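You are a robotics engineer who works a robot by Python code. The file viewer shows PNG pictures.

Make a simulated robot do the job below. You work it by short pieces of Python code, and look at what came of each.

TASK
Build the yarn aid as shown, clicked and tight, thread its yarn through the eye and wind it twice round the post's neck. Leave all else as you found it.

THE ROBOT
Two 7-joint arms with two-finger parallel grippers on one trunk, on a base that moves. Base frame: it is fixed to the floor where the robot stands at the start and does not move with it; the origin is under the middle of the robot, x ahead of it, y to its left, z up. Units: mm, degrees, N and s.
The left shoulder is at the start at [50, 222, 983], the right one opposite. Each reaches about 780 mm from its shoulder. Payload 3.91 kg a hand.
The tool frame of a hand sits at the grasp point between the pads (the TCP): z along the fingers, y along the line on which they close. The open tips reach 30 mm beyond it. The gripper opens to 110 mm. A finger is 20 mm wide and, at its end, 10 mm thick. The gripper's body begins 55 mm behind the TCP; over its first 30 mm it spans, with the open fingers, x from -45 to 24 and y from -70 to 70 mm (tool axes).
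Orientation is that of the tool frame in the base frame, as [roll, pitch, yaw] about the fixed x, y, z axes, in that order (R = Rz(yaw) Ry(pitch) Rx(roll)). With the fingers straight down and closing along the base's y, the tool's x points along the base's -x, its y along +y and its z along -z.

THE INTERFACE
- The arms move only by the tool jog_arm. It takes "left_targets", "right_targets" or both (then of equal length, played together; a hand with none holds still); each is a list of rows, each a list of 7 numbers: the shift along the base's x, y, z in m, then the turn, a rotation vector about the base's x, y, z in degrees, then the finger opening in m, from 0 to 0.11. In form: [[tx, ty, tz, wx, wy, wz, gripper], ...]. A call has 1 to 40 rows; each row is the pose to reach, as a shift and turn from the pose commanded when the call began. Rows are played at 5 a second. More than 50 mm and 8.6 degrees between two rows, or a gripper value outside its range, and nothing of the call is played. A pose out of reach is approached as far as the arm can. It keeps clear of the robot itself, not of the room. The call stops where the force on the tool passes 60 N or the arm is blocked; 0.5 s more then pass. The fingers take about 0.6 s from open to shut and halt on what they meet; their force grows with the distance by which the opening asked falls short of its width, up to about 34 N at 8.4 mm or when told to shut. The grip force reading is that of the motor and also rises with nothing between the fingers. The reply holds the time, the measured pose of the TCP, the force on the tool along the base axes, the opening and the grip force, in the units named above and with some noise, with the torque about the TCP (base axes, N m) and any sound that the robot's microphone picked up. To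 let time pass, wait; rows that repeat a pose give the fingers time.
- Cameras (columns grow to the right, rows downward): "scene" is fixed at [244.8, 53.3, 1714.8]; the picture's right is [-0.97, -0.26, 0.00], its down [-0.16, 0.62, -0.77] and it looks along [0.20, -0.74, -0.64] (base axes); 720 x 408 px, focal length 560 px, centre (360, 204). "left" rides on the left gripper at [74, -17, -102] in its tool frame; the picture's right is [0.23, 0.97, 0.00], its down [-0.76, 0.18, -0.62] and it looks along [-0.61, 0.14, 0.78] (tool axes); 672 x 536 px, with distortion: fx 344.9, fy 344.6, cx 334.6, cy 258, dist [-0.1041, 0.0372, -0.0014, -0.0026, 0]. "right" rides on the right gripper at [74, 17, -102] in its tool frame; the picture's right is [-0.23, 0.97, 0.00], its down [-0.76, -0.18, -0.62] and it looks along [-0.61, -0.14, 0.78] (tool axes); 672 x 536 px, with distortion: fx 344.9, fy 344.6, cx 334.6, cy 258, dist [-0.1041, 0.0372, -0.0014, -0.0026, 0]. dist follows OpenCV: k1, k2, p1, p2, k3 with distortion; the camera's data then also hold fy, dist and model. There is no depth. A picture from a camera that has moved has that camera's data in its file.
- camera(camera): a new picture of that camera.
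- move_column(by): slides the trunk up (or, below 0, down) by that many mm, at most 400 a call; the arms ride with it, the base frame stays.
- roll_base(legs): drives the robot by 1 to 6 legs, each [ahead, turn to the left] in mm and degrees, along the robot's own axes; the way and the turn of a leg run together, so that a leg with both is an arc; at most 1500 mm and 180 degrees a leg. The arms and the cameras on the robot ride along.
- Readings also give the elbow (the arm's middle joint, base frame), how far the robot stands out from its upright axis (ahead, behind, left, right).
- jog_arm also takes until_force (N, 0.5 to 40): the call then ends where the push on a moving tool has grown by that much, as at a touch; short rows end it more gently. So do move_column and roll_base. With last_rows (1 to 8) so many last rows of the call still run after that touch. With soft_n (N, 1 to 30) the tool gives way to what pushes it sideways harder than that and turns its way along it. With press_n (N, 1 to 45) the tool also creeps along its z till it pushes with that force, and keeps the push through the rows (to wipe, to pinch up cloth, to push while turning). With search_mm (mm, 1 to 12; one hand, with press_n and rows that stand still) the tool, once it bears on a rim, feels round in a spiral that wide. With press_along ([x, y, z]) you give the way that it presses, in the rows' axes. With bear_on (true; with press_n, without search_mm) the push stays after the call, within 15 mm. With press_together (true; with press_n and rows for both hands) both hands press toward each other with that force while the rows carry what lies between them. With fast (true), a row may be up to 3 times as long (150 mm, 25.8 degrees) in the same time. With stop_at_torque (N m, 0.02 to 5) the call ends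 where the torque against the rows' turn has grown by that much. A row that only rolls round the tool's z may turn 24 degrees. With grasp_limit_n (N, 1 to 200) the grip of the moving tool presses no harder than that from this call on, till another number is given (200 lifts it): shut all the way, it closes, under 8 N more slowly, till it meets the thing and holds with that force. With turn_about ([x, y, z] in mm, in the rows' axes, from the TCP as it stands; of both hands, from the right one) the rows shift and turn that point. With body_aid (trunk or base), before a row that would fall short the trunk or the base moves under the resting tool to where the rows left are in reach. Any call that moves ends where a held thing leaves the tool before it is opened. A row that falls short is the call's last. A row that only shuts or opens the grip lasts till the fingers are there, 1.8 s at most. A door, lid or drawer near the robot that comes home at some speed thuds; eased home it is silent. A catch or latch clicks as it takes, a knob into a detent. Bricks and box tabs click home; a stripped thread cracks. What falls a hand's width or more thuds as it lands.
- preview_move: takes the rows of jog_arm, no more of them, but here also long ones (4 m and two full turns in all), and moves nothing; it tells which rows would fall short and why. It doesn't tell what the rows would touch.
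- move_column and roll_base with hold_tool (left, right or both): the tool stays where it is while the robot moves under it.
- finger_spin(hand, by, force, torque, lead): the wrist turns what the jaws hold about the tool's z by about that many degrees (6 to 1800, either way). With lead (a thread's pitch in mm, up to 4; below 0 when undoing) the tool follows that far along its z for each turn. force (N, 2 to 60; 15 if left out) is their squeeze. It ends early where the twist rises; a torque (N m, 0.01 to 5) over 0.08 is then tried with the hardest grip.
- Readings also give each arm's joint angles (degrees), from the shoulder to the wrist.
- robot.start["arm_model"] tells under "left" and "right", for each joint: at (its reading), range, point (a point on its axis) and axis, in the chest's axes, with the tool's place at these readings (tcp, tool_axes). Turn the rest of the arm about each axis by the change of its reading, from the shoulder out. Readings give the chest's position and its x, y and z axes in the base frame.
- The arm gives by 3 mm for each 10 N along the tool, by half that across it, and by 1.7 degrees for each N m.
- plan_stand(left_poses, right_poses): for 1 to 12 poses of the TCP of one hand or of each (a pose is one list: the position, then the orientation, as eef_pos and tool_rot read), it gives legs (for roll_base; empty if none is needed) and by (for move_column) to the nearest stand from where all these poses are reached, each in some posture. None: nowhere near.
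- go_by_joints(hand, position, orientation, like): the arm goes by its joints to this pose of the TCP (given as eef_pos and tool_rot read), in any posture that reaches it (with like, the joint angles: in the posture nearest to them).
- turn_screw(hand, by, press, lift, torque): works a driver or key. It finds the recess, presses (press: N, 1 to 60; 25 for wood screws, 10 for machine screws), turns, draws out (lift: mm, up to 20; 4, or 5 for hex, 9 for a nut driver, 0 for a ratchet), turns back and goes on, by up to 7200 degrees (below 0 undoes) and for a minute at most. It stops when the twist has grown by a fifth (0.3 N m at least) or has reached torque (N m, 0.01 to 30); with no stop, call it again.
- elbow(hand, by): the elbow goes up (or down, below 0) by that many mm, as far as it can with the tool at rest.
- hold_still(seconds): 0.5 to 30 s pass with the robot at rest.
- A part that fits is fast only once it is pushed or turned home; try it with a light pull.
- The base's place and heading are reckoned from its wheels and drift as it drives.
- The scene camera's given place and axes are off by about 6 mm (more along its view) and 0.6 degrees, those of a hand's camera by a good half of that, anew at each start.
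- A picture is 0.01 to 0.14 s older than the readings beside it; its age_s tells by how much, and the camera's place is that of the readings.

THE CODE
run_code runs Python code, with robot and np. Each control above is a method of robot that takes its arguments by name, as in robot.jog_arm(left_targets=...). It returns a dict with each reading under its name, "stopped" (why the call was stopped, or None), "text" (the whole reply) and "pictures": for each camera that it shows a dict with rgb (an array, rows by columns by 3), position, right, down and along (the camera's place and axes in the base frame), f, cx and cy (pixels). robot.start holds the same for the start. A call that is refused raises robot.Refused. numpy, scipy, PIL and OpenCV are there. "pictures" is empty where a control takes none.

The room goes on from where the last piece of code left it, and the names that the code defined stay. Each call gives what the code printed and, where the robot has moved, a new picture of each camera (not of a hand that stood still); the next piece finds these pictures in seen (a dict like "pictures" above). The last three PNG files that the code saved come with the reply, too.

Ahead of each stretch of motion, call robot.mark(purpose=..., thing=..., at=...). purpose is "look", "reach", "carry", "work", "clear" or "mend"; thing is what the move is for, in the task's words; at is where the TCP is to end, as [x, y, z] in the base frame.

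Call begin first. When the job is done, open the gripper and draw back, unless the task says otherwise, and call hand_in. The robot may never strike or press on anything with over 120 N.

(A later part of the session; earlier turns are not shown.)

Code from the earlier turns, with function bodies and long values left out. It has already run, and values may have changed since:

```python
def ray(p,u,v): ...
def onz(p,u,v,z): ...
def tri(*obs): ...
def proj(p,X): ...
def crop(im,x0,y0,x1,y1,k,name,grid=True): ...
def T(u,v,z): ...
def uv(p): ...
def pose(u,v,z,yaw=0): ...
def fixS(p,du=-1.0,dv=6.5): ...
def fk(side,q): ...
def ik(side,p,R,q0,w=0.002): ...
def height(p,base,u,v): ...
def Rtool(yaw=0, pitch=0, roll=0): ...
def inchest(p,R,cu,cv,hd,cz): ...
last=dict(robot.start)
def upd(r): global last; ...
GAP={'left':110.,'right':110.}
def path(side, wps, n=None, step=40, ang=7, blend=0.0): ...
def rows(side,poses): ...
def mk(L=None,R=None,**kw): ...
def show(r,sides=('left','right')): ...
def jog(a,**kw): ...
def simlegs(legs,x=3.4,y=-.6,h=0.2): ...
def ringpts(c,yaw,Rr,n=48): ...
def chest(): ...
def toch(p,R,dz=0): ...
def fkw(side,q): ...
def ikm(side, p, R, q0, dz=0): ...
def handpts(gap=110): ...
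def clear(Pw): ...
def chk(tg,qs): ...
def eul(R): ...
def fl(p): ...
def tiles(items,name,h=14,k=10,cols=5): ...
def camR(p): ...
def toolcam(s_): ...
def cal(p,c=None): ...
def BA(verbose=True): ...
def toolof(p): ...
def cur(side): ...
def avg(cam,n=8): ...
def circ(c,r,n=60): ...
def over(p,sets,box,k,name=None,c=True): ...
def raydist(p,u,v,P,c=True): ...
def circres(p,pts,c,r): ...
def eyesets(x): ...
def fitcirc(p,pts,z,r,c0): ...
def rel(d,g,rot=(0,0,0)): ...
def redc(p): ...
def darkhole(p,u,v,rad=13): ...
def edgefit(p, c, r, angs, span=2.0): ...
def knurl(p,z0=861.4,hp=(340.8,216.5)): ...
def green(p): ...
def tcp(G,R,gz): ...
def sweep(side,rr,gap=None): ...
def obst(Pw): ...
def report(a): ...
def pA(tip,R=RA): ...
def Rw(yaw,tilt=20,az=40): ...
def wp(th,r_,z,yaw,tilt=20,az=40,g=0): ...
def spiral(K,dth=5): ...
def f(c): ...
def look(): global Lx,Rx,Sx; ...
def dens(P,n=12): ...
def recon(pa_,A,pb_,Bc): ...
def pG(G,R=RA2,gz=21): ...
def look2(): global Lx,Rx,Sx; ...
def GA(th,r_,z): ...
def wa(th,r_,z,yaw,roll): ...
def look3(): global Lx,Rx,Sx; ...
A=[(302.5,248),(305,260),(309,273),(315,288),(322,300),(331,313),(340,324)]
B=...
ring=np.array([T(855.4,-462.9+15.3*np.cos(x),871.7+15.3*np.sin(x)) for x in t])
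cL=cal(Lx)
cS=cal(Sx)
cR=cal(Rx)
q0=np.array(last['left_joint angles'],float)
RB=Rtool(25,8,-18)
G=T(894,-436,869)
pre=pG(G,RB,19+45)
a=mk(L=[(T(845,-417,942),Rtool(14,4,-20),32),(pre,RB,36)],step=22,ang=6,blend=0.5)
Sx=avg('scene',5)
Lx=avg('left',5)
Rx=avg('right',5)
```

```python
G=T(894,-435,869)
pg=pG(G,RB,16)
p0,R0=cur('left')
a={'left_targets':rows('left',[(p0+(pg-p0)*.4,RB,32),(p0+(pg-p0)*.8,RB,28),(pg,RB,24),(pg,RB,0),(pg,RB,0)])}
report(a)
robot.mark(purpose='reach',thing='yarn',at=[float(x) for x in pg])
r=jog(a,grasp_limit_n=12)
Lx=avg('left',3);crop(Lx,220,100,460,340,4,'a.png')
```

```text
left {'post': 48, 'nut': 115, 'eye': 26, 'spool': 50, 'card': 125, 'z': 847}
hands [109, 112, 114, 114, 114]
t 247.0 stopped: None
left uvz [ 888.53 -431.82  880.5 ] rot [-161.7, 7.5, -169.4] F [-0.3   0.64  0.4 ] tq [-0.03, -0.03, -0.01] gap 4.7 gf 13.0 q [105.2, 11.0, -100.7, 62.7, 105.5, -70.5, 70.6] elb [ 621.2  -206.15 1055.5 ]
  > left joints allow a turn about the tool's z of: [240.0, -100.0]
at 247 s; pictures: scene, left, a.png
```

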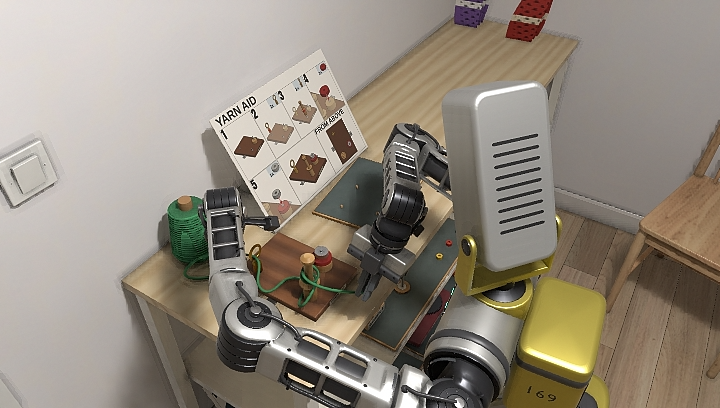

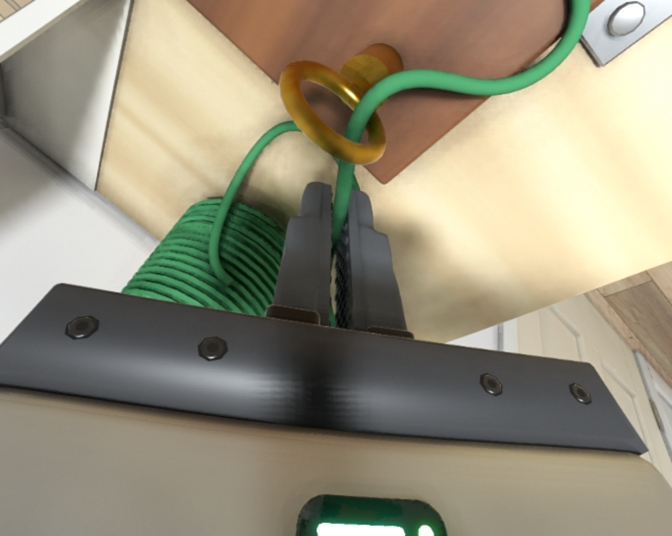

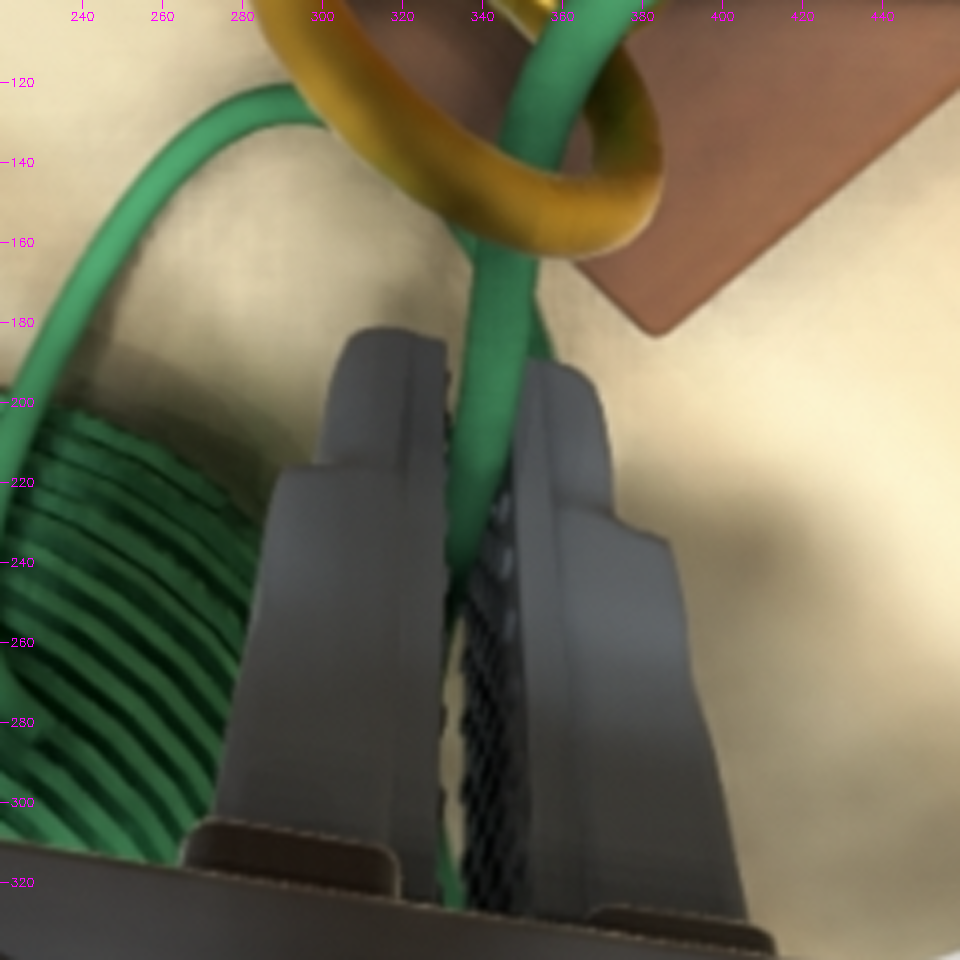

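```python
d=np.array([.55,.56,.62]);d/=np.linalg.norm(d)
def lp(s):
    Rr=Rtool(25-5*s/200,8+37*s/200,-18+3*s/200);return (pG(G+T(*(d*s)),Rr,16),Rr,0)
a={'left_targets':rows('left',[lp(s) for s in np.arange(10,91,10)])}
report(a)
robot.mark(purpose='mend',thing='yarn',at=[float(x) for x in lp(200)[0]])
r=jog(a,until_force=2.5)
def look4():
    global Sx,Lx,Rx
    Sx=avg('scene',4);Lx=avg('left',4);Rx=avg('right',4)
    crop(Sx,160,210,380,340,6,'a.png');crop(Rx,0,110,240,320,5,'b.png')
look4()
```

```text
left {'post': 54, 'nut': 120, 'eye': 34, 'spool': 42, 'card': 133, 'z': 857}
hands [118, 121, 125, 129, 133, 137, 141, 146, 151]
t 251.2 stopped: None
left uvz [ 934.79 -382.65  939.2 ] rot [-161.9, 23.6, -166.3] F [-0.32  0.01  0.3 ] tq [0.01, 0.0, 0.01] gap 4.7 gf 12.4 q [110.6, 12.0, -102.3, 59.3, 95.6, -68.6, 68.8] elb [ 612.86 -197.91 1081.5 ]
  > left joints allow a turn about the tool's z of: [240.0, -100.0]
at 251 s; pictures: scene, left, a.png, b.png
```

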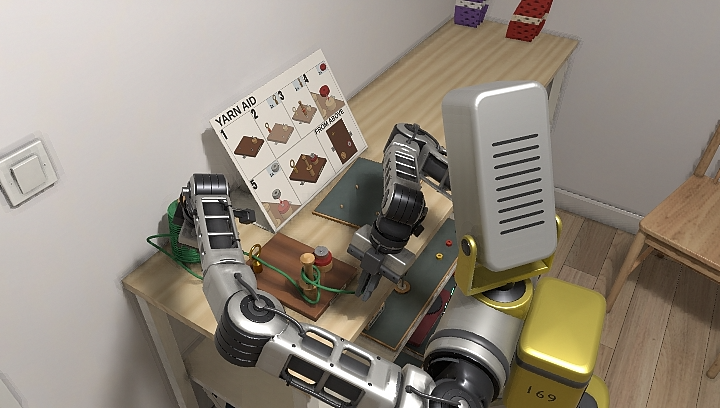

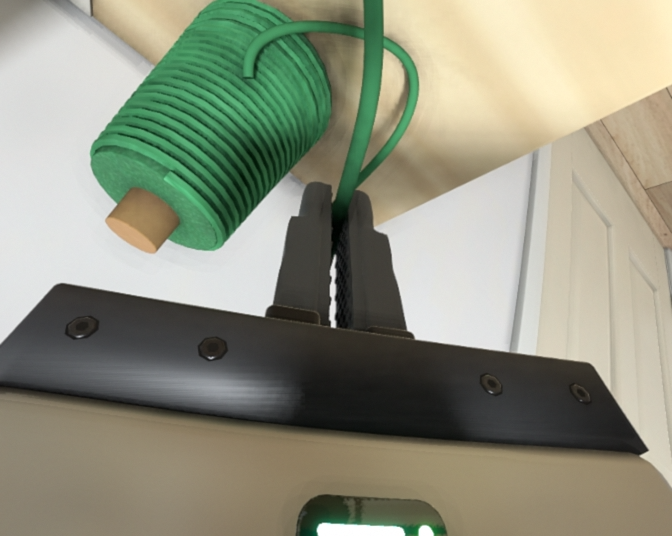

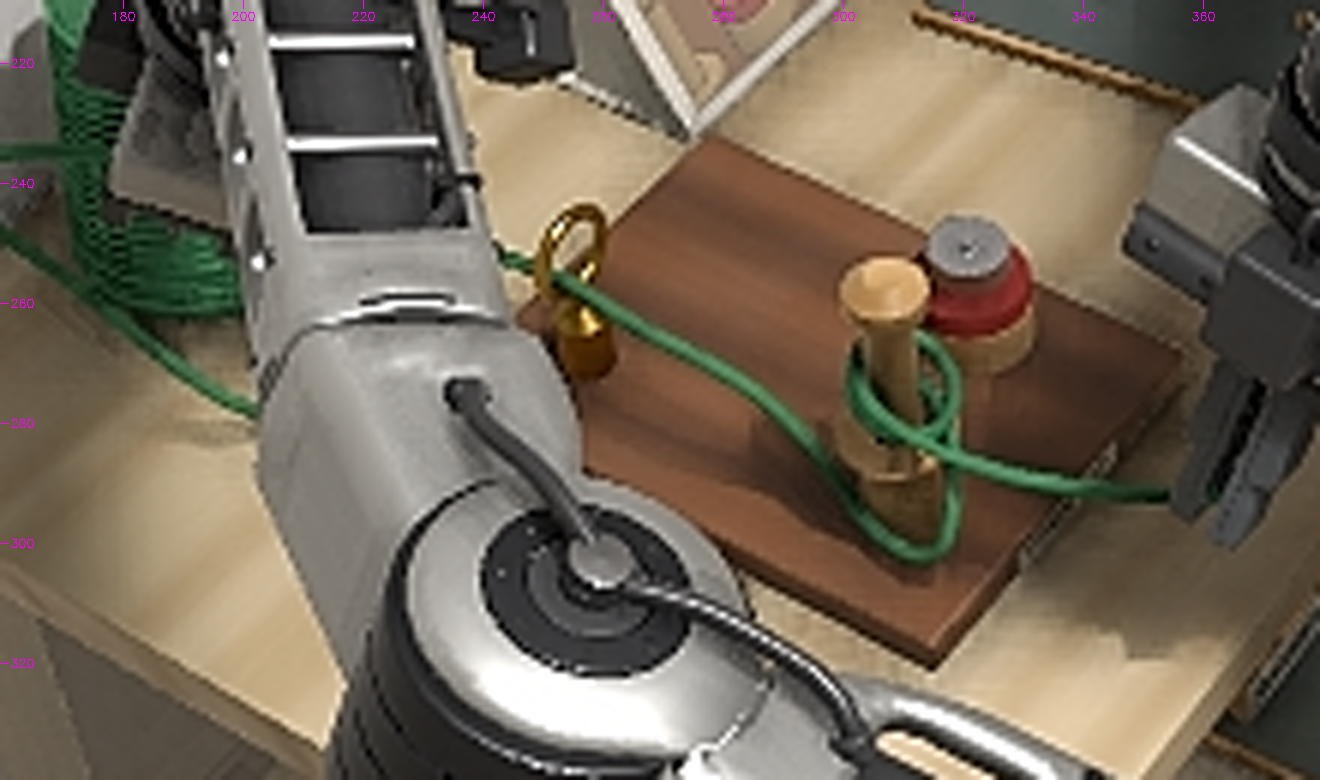

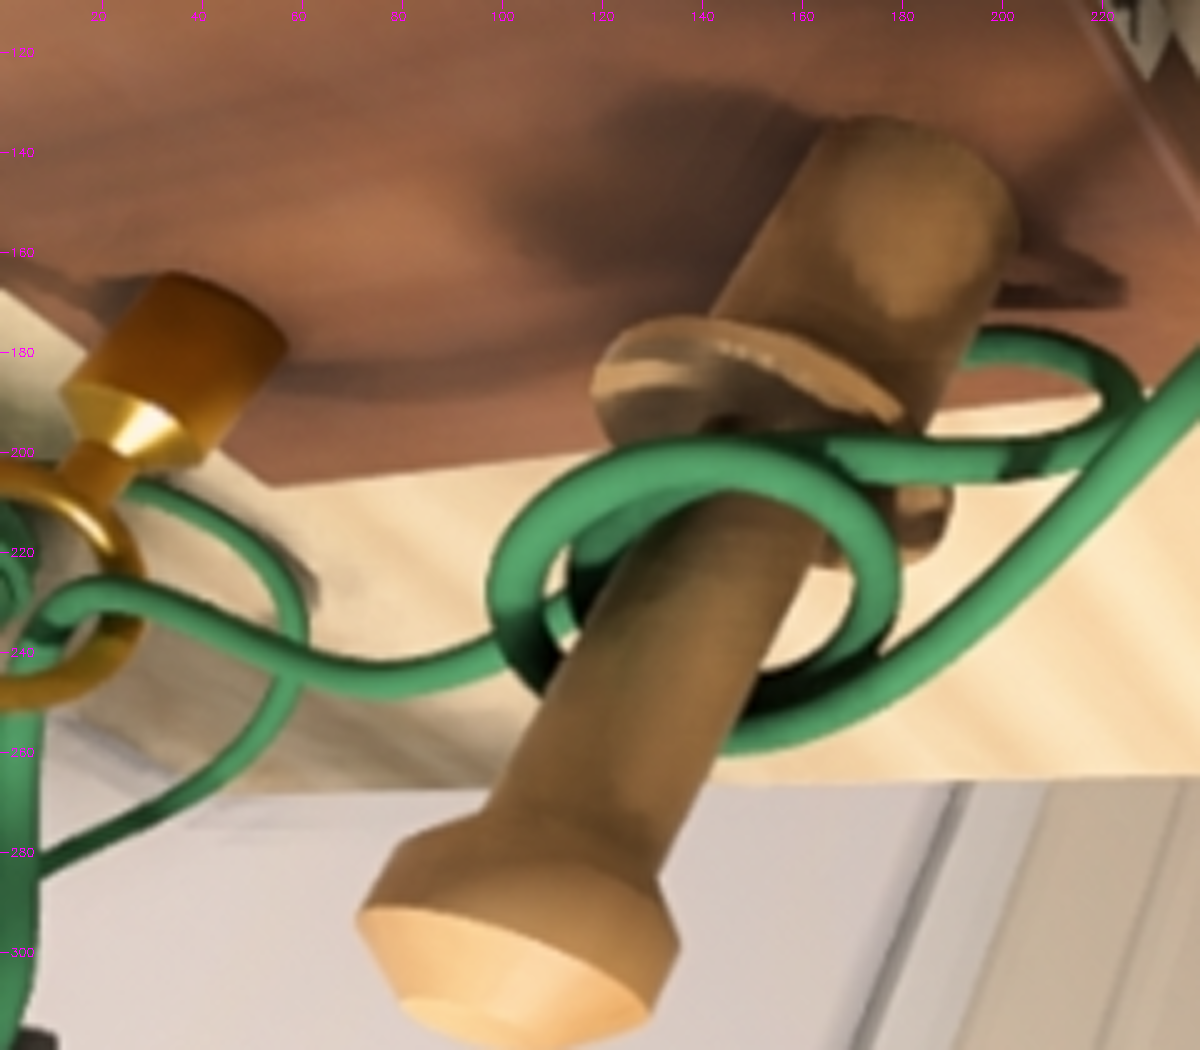

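```python
As=[(255,257),(263,262),(272,267.5),(281,272.5),(289,278.5),(296,286),(302,294),(308,300),(313,301.5),(317,298),(318.5,291),(318,283)]
Br=[(8,234),(20,227),(35,231),(55,241),(75,246),(95,241),(112,231),(135,215),(165,192),(195,179),(210,179),(222,186),(224,193),(215,200),(200,202),(180,202),(165,200)]
cS=cal(Sx);cR=cal(Rx);Bd=dens(Br)
for s_ in As:
    es=[];Xs=[]
    for b in Bd:
        X,e=tri((cS,*s_),(cR,*b));o,dd=ray(cS,*s_);o2,d2=ray(cR,*b);n=np.cross(dd,d2);es.append((o2-o)@n/np.linalg.norm(n));Xs.append(X)
    es=np.array(es);idx=[i for i in range(1,len(es)) if es[i]*es[i-1]<=0] or [int(np.argmin(abs(es)))]
    print(s_,[(Bd[i].round(0).tolist(),uv(Xs[i]).round(0).tolist(),round(es[i],1)) for i in idx])
crop(Sx,270,240,340,315,14,'a.png')
```

```text
(255, 257) [([23.0, 227.0], [849.0, -454.0, 868.0], np.float64(-0.1))]
(263, 262) [([52.0, 240.0], [819.0, -447.0, 876.0], np.float64(-0.3))]
(272, 267.5) [([82.0, 245.0], [792.0, -442.0, 879.0], np.float64(-0.5))]
(281, 272.5) [([104.0, 236.0], [771.0, -445.0, 874.0], np.float64(-0.8))]
(289, 278.5) [([127.0, 221.0], [754.0, -447.0, 864.0], np.float64(-0.6))]
(296, 286) [([152.0, 201.0], [738.0, -448.0, 849.0], np.float64(-0.4))]
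(302, 294) [([179.0, 184.0], [723.0, -448.0, 834.0], np.float64(-0.8)), ([185.0, 202.0], [718.0, -441.0, 845.0], np.float64(0.5))]
(308, 300) [([205.0, 178.0], [707.0, -445.0, 828.0], np.float64(-0.9)), ([212.0, 201.0], [700.0, -437.0, 842.0], np.float64(0.2))]
(313, 301.5) [([219.0, 183.0], [693.0, -444.0, 834.0], np.float64(-0.4)), ([223.0, 195.0], [690.0, -440.0, 841.0], np.float64(0.1))]
(317, 298) [([216.0, 181.0], [688.0, -451.0, 840.0], np.float64(-0.3)), ([221.0, 197.0], [684.0, -446.0, 849.0], np.float64(0.7))]
(318.5, 291) [([198.0, 179.0], [692.0, -462.0, 848.0], np.float64(-0.8)), ([206.0, 202.0], [686.0, -455.0, 860.0], np.float64(0.3))]
(318, 283) [([174.0, 187.0], [698.0, -470.0, 862.0], np.float64(-0.6)), ([179.0, 202.0], [694.0, -465.0, 869.0], np.float64(0.2))]
at 251 s; pictures: a.png
```

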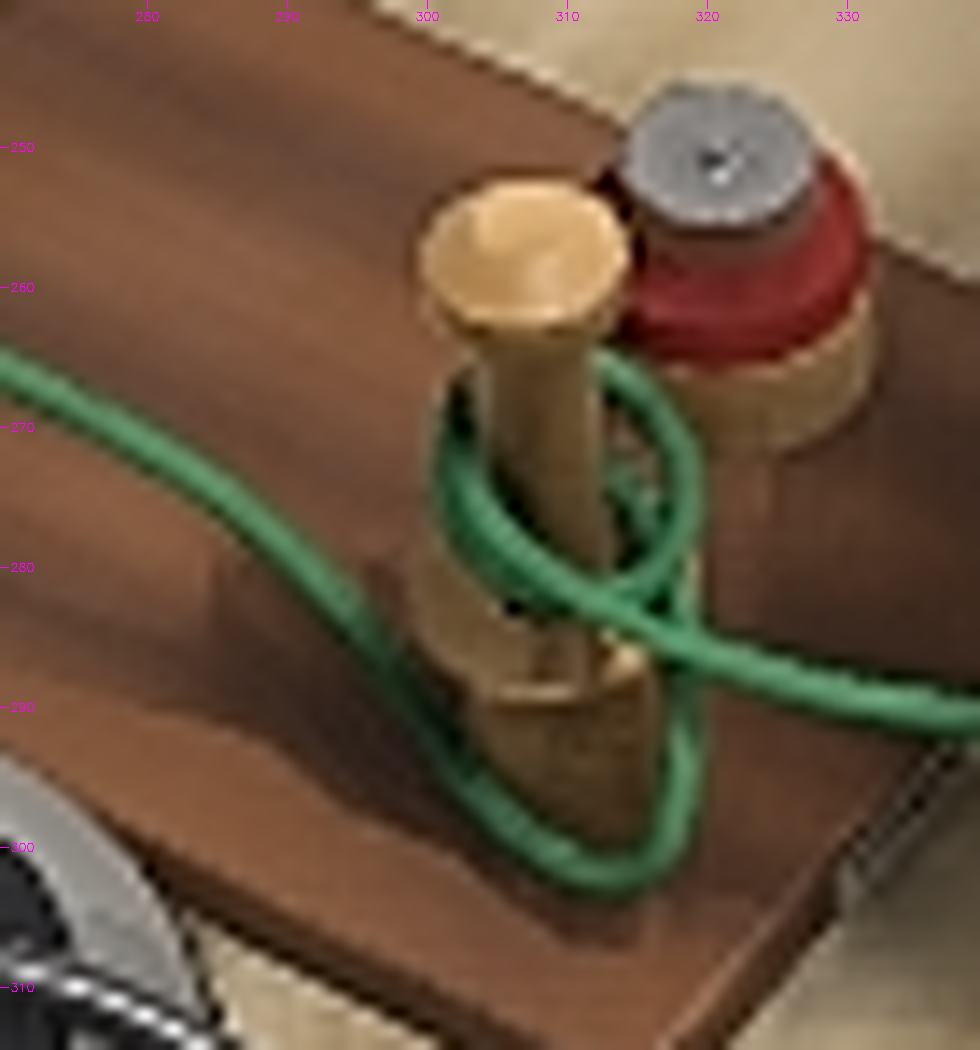

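```python
a={'left_targets':rows('left',[lp(s) for s in np.arange(95,226,5)])}
report(a)
r=jog(a,until_force=2.5)
p0,R0=cur('left');print('s',(p0+R0[:,2]*16-G)@T(*d))
look4()
```

```text
left {'post': 103, 'nut': 163, 'eye': 98, 'spool': 42, 'card': 160, 'z': 908}
hands [153, 156, 158, 161, 164, 166, 169, 172, 175, 177, 180, 182, 185, 188, 191, 194, 196, 199, 202, 205, 209, 212, 215, 218, 221, 225, 228]
t 255.6 stopped: stopped in row 19 (left hand): the force on the tool changed by as much as was asked; the commanded pose now lies on the row's line, as far along as the tool got
left uvz [ 979.91 -335.91  988.8 ] rot [-160.0, 39.0, -163.4] F [ 0.3  -0.64  0.2 ] tq [0.01, 0.02, 0.0] gap 4.7 gf 12.5 q [113.5, 12.6, -105.4, 55.3, 86.1, -61.8, 66.6] elb [ 604.15 -196.05 1095.  ]
  > left joints allow a turn about the tool's z of: [240.0, -100.0]
  > stopped in row 19 (left hand): the force on the tool changed by as much as was asked; the commanded pose now lies on the row's line, as far along as the tool got
s 177.444382903627
at 256 s; pictures: scene, left, a.png, b.png
```

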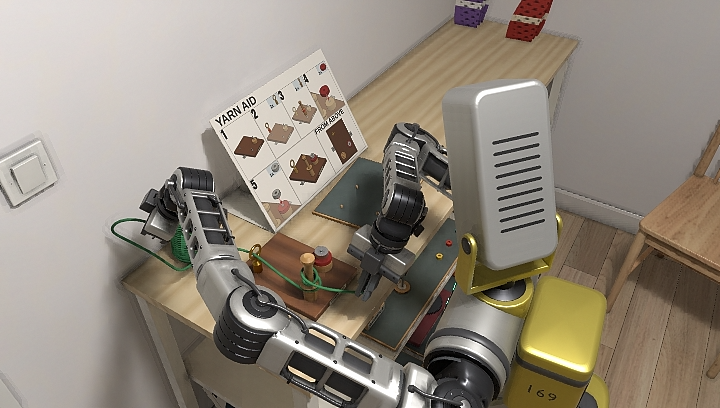

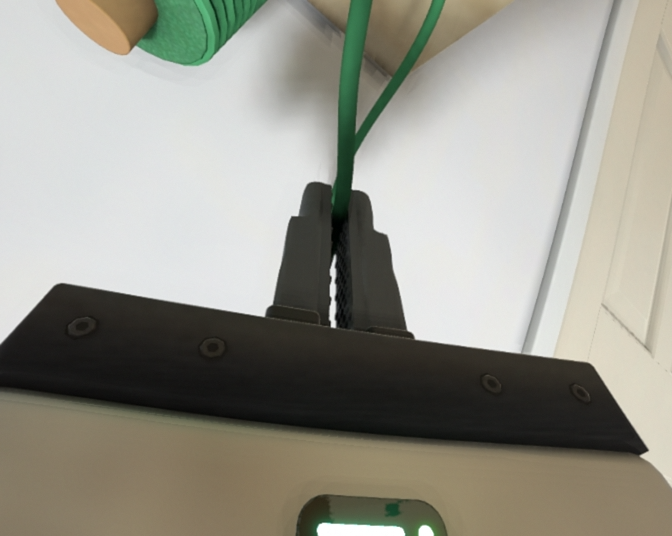

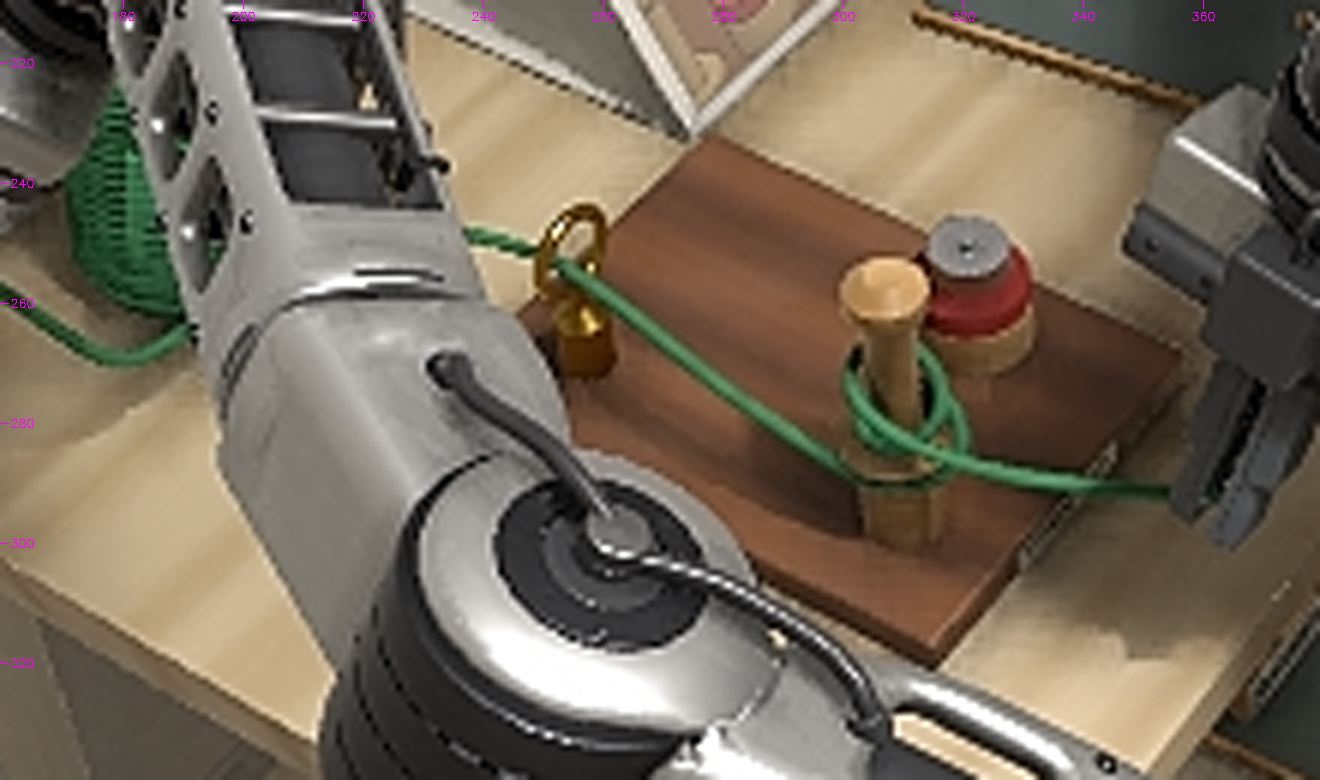

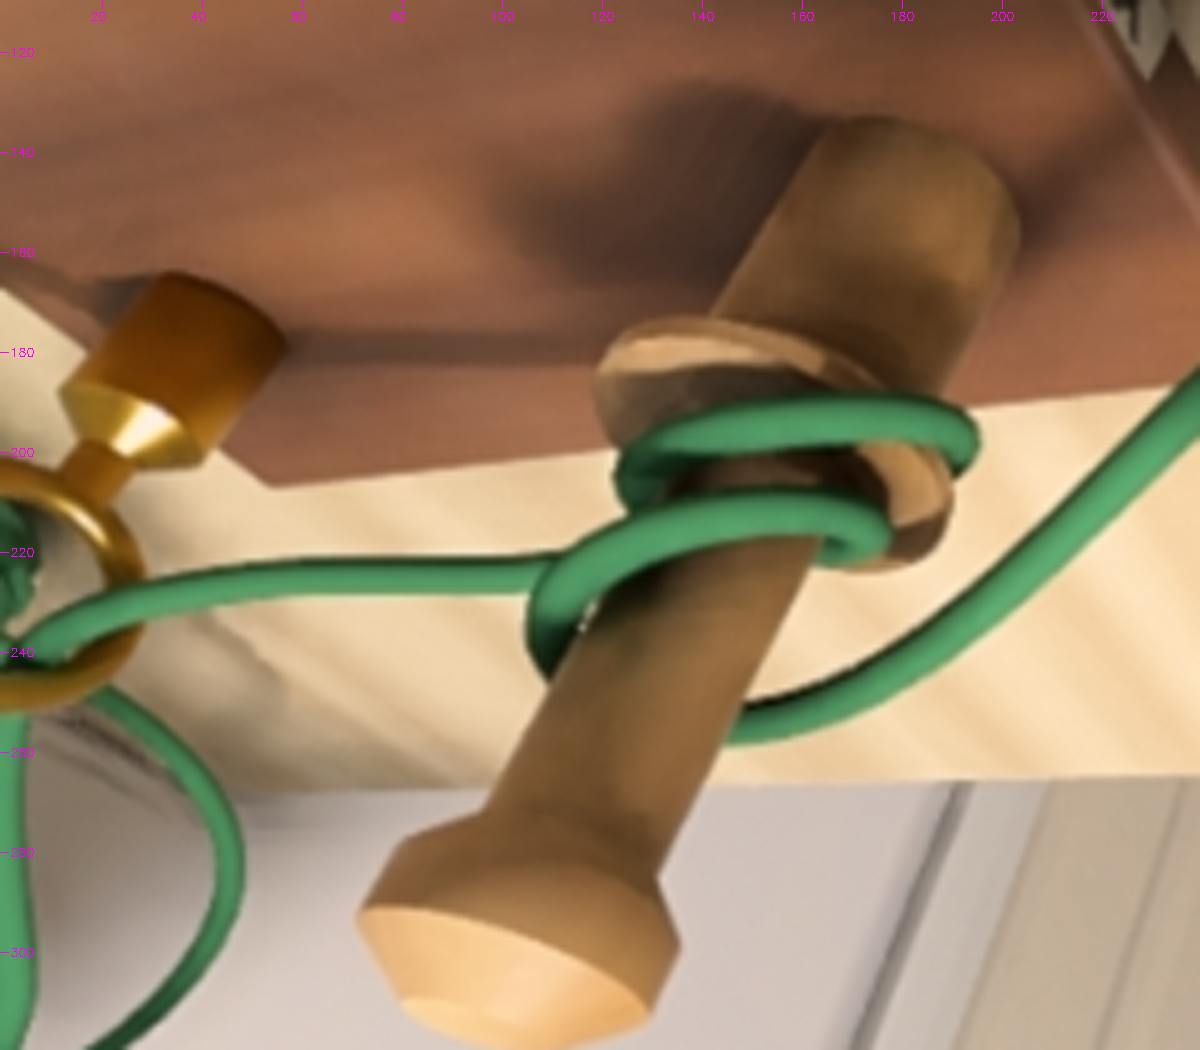

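```python
cL=cal(Lx);cS=cal(Sx)
print('corner',uv(onz(cL,392,76,800.5)),uv(onz(cS,122,283,800.5)),uv(onz(cL,300,12,800.5)),uv(onz(cL,500,8,800.5)))
crop(Sx,90,170,290,320,6,'a.png');crop(Rx,0,180,140,420,5,'b.png')
As=[(140,219),(122,218),(112,224),(114,233),(130,241),(150,253),(165,263),(178,270),(188,266)]
Br=[(20,250),(35,258),(45,275),(44,292),(33,308),(20,319),(5,330)]
for s_ in As: print(s_,[uv(onz(cS,*s_,z)).round(0).tolist() for z in(1000,950,900,850,805)])
```

```text
corner [1097.82 -298.8   800.5 ] [1091.5  -287.57  800.5 ] [1113.12 -386.57  800.5 ] [ 996.47 -293.03  800.5 ]
(140, 219) [[1004.0, -326.0, 1000.0], [1058.0, -357.0, 950.0], [1112.0, -388.0, 900.0], [1167.0, -419.0, 850.0], [1216.0, -448.0, 805.0]]
(122, 218) [[1035.0, -309.0, 1000.0], [1092.0, -339.0, 950.0], [1148.0, -370.0, 900.0], [1205.0, -400.0, 850.0], [1256.0, -427.0, 805.0]]
(112, 224) [[1037.0, -288.0, 1000.0], [1094.0, -316.0, 950.0], [1151.0, -345.0, 900.0], [1208.0, -374.0, 850.0], [1259.0, -399.0, 805.0]]
(114, 233) [[1014.0, -273.0, 1000.0], [1069.0, -301.0, 950.0], [1124.0, -328.0, 900.0], [1180.0, -356.0, 850.0], [1229.0, -381.0, 805.0]]
(130, 241) [[972.0, -275.0, 1000.0], [1024.0, -302.0, 950.0], [1076.0, -330.0, 900.0], [1129.0, -358.0, 850.0], [1176.0, -383.0, 805.0]]
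(150, 253) [[917.0, -273.0, 1000.0], [966.0, -300.0, 950.0], [1014.0, -328.0, 900.0], [1062.0, -355.0, 850.0], [1106.0, -380.0, 805.0]]
(165, 263) [[876.0, -270.0, 1000.0], [921.0, -297.0, 950.0], [967.0, -324.0, 900.0], [1012.0, -352.0, 850.0], [1053.0, -376.0, 805.0]]
(178, 270) [[844.0, -270.0, 1000.0], [887.0, -297.0, 950.0], [931.0, -325.0, 900.0], [974.0, -352.0, 850.0], [1013.0, -377.0, 805.0]]
(188, 266) [[836.0, -286.0, 1000.0], [879.0, -314.0, 950.0], [922.0, -343.0, 900.0], [965.0, -371.0, 850.0], [1003.0, -397.0, 805.0]]
at 256 s; pictures: a.png, b.png
```

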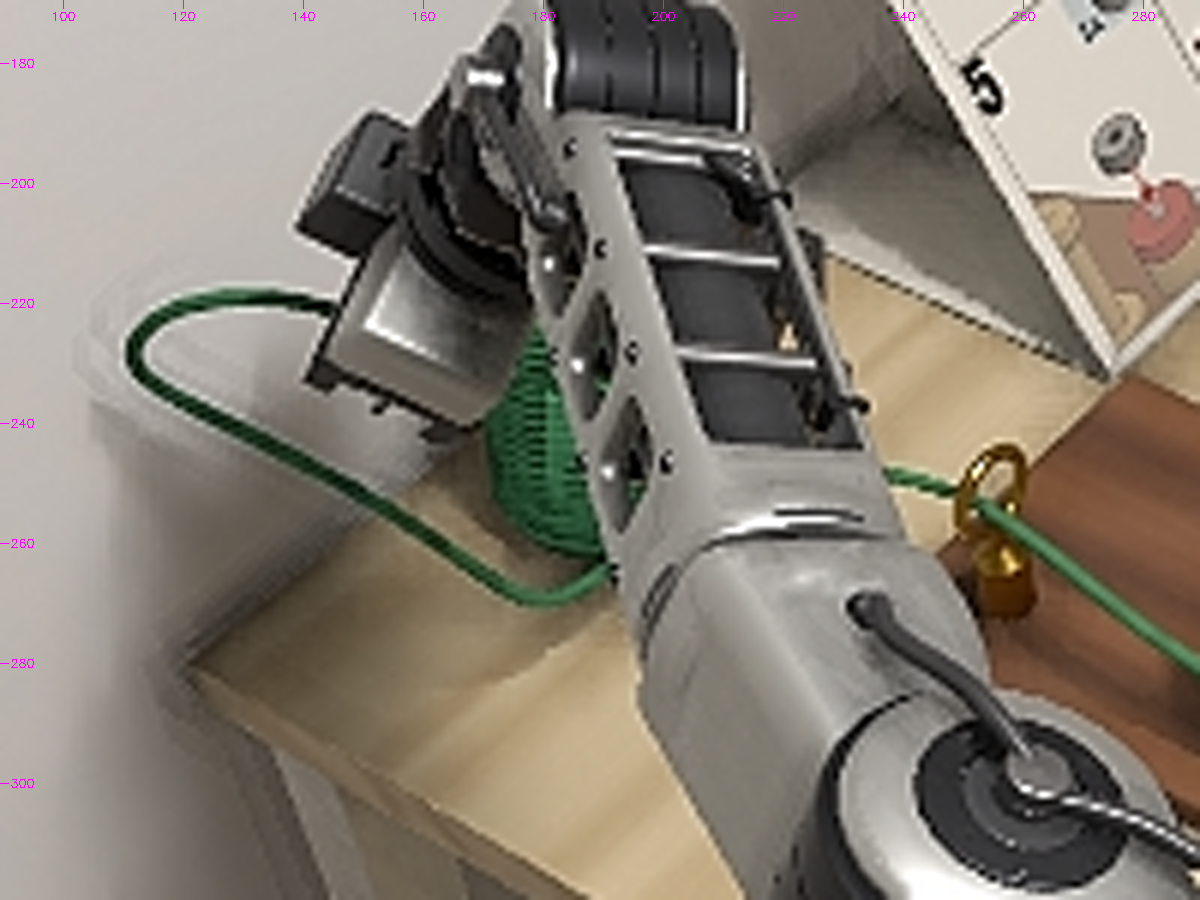

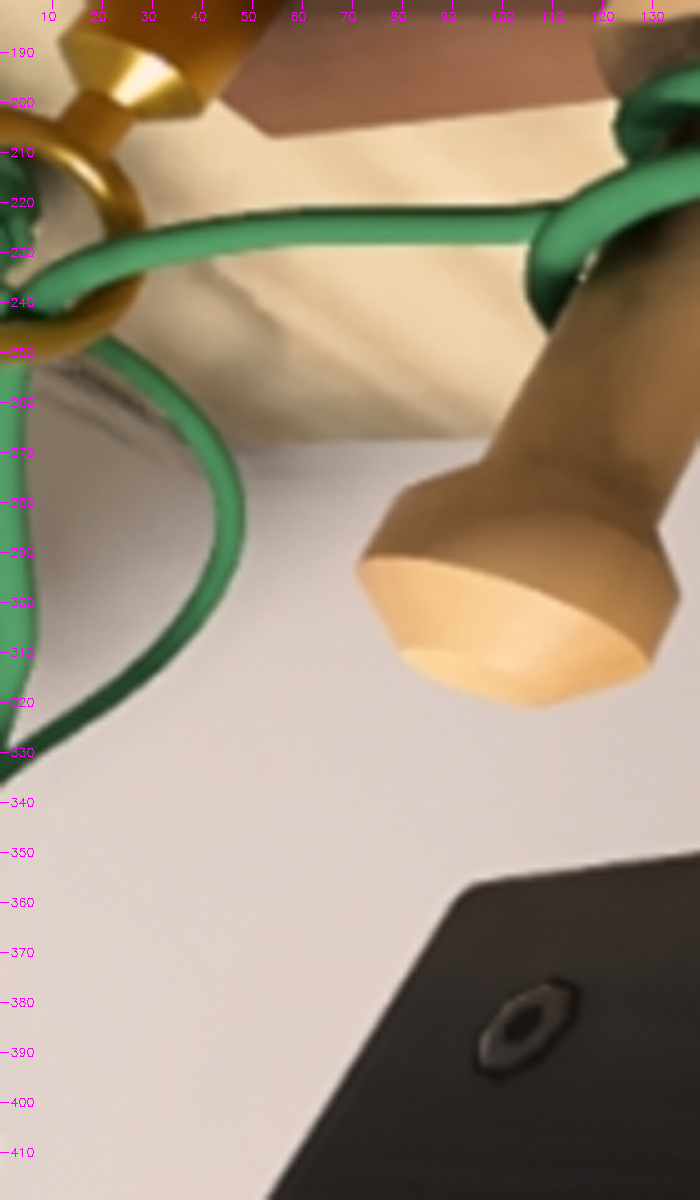

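```python
RD=Rtool(8,42,-8)
Gd=T(1003,-337,836)
pd=pG(Gd,RD,16)
Rm=Rtool(14,42,-12)
a=mk(L=[(pG(T(1006,-333,905),Rm,16),Rm,0),(pd,RD,0)],step=20,ang=5,blend=0.7)
report(a)
print(ikm('left',pd,RD,np.array(last['left_joint angles'],float)))
robot.mark(purpose='carry',thing='yarn',at=[float(x) for x in pd])
r=jog(a)
look4();crop(Sx,90,190,350,340,5,'a.png')
```

```text
left {'post': 123, 'nut': 161, 'eye': 50, 'spool': 17, 'card': 173, 'z': 818}
hands [200, 203, 207, 211, 212, 211, 210, 211]
(array([ 101.24,   14.11, -111.48,   59.26,   77.83,  -47.27,   61.03]), np.float64(7.782879298046937e-06), np.float64(35.517848236714045))
t 257.8 stopped: None
left uvz [ 991.36 -338.2   845.7 ] rot [-169.0, 42.0, 178.7] F [-0.54  0.05 -0.1 ] tq [0.0, 0.0, 0.02] gap 4.7 gf 12.4 q [100.3, 14.5, -110.5, 60.1, 75.3, -47.3, 62.6] elb [ 620.28 -184.08 1028.4 ]
  > left joints allow a turn about the tool's z of: [230.0, -110.0]
at 258 s; pictures: scene, left, b.png, a.png
```

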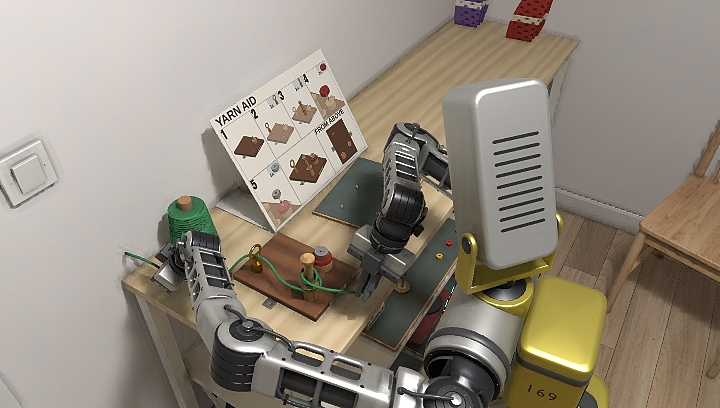

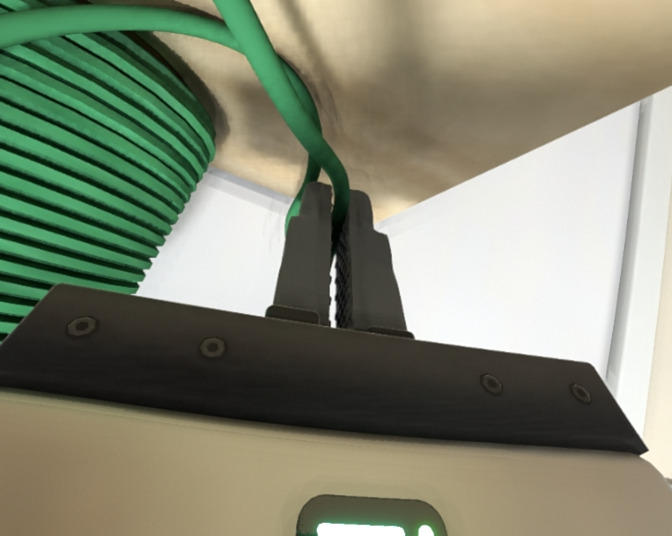

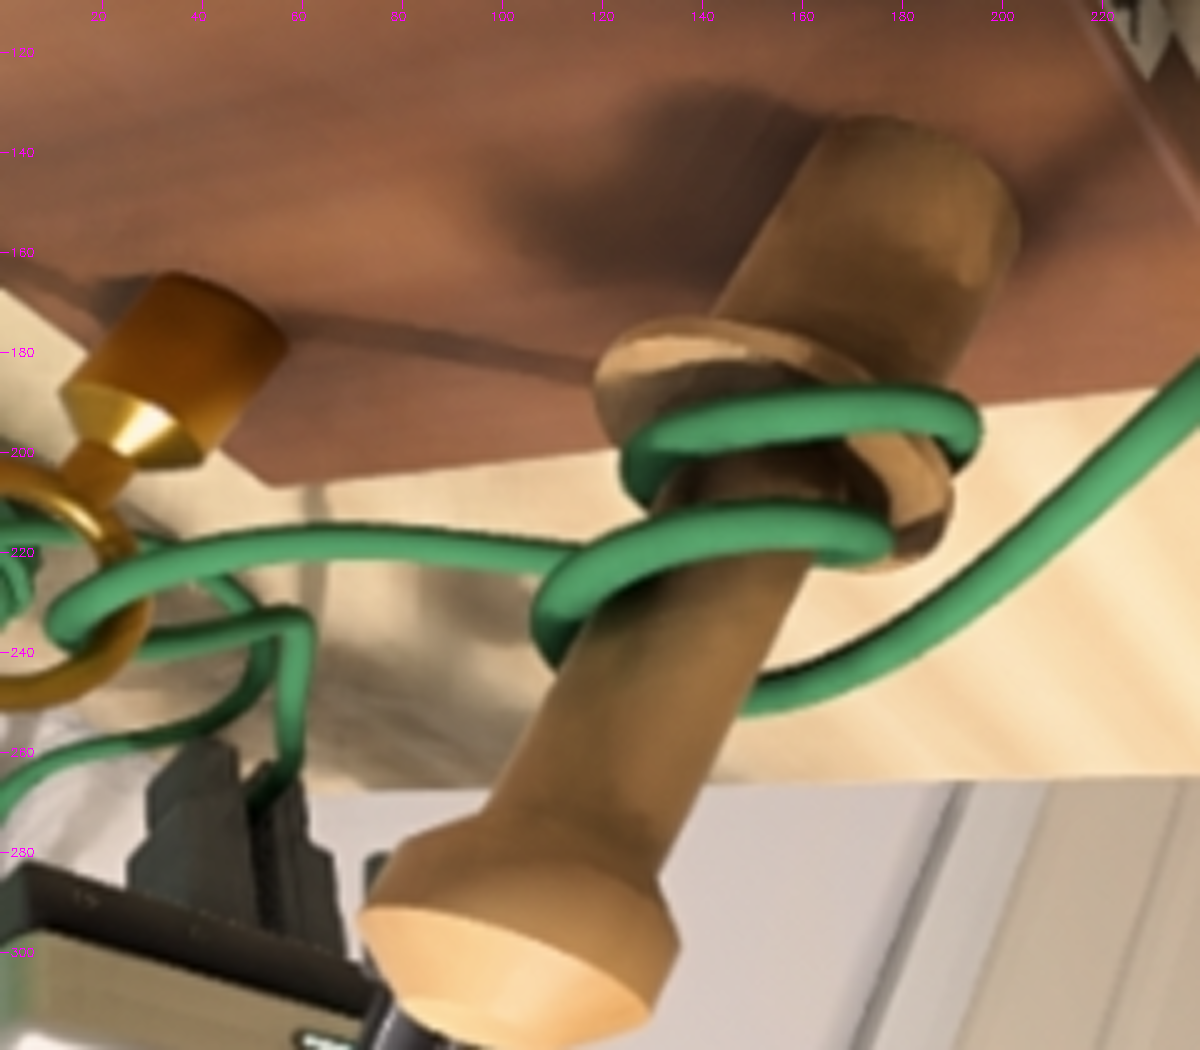

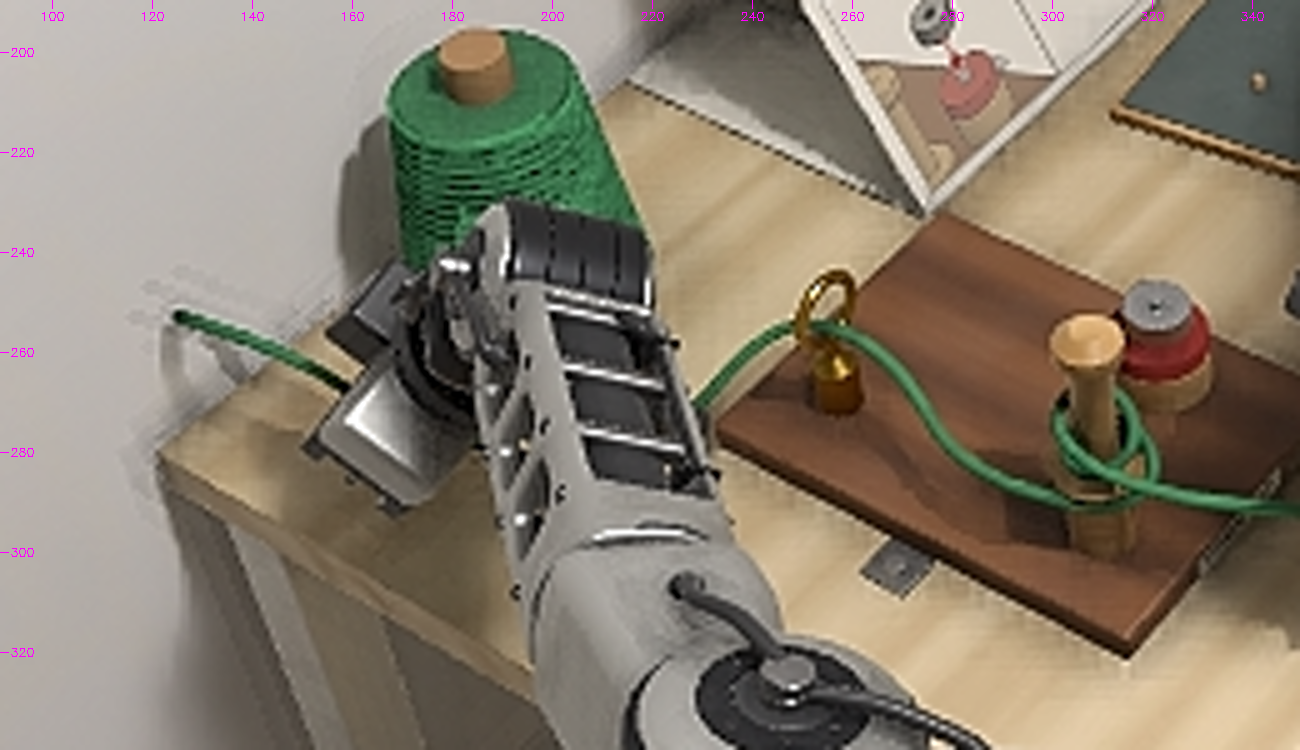

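```python
p0,R0=cur('left')
RC=Rtool(5,0,-22)
P0=T(760,-445,850)
preC=pG(P0,RC,19+50)
print(uv(preC))
W=[(p0-R0[:,2]*3,R0,26),(p0-R0[:,2]*45+T(0,3,22),Rtool(8,38,-9),28),(T(880,-365,940),Rtool(7,20,-15),28),(T(800,-405,932),Rtool(5,5,-21),28),(preC,RC,28)]
rr=rows('left',[(p0,R0,16),(p0-R0[:,2]*3,R0,26)])
GAP['left']=26
a=mk(L=W[1:],step=32,ang=6.5,blend=0.8)
a['left_targets']=rr+a['left_targets']
print(len(a['left_targets']))
report(a)
robot.mark(purpose='mend',thing='yarn',at=[float(x) for x in pG(P0,RC,19)])
r=jog(a)
look4();crop(Sx,90,190,350,340,5,'a.png')
```

```text
[ 757.75 -419.25  913.98]
12
left {'post': 22, 'nut': 83, 'eye': 44, 'spool': 17, 'card': 173, 'z': 815}
hands [210, 208, 201, 184, 160, 138, 123, 108, 86, 67, 48, 29]
t 260.8 stopped: None
left uvz [ 756.47 -420.3   913.6 ] rot [-158.1, -0.2, 168.4] F [-0.33  0.74 -0.5 ] tq [-0.01, -0.01, 0.03] gap 27.6 gf 0.1 q [109.0, 29.0, -95.1, 92.8, 117.1, -74.0, 61.3] elb [ 579.84 -115.54 1067.2 ]
  > left joints allow a turn about the tool's z of: [240.0, -140.0]
at 261 s; pictures: scene, left, b.png, a.png
```

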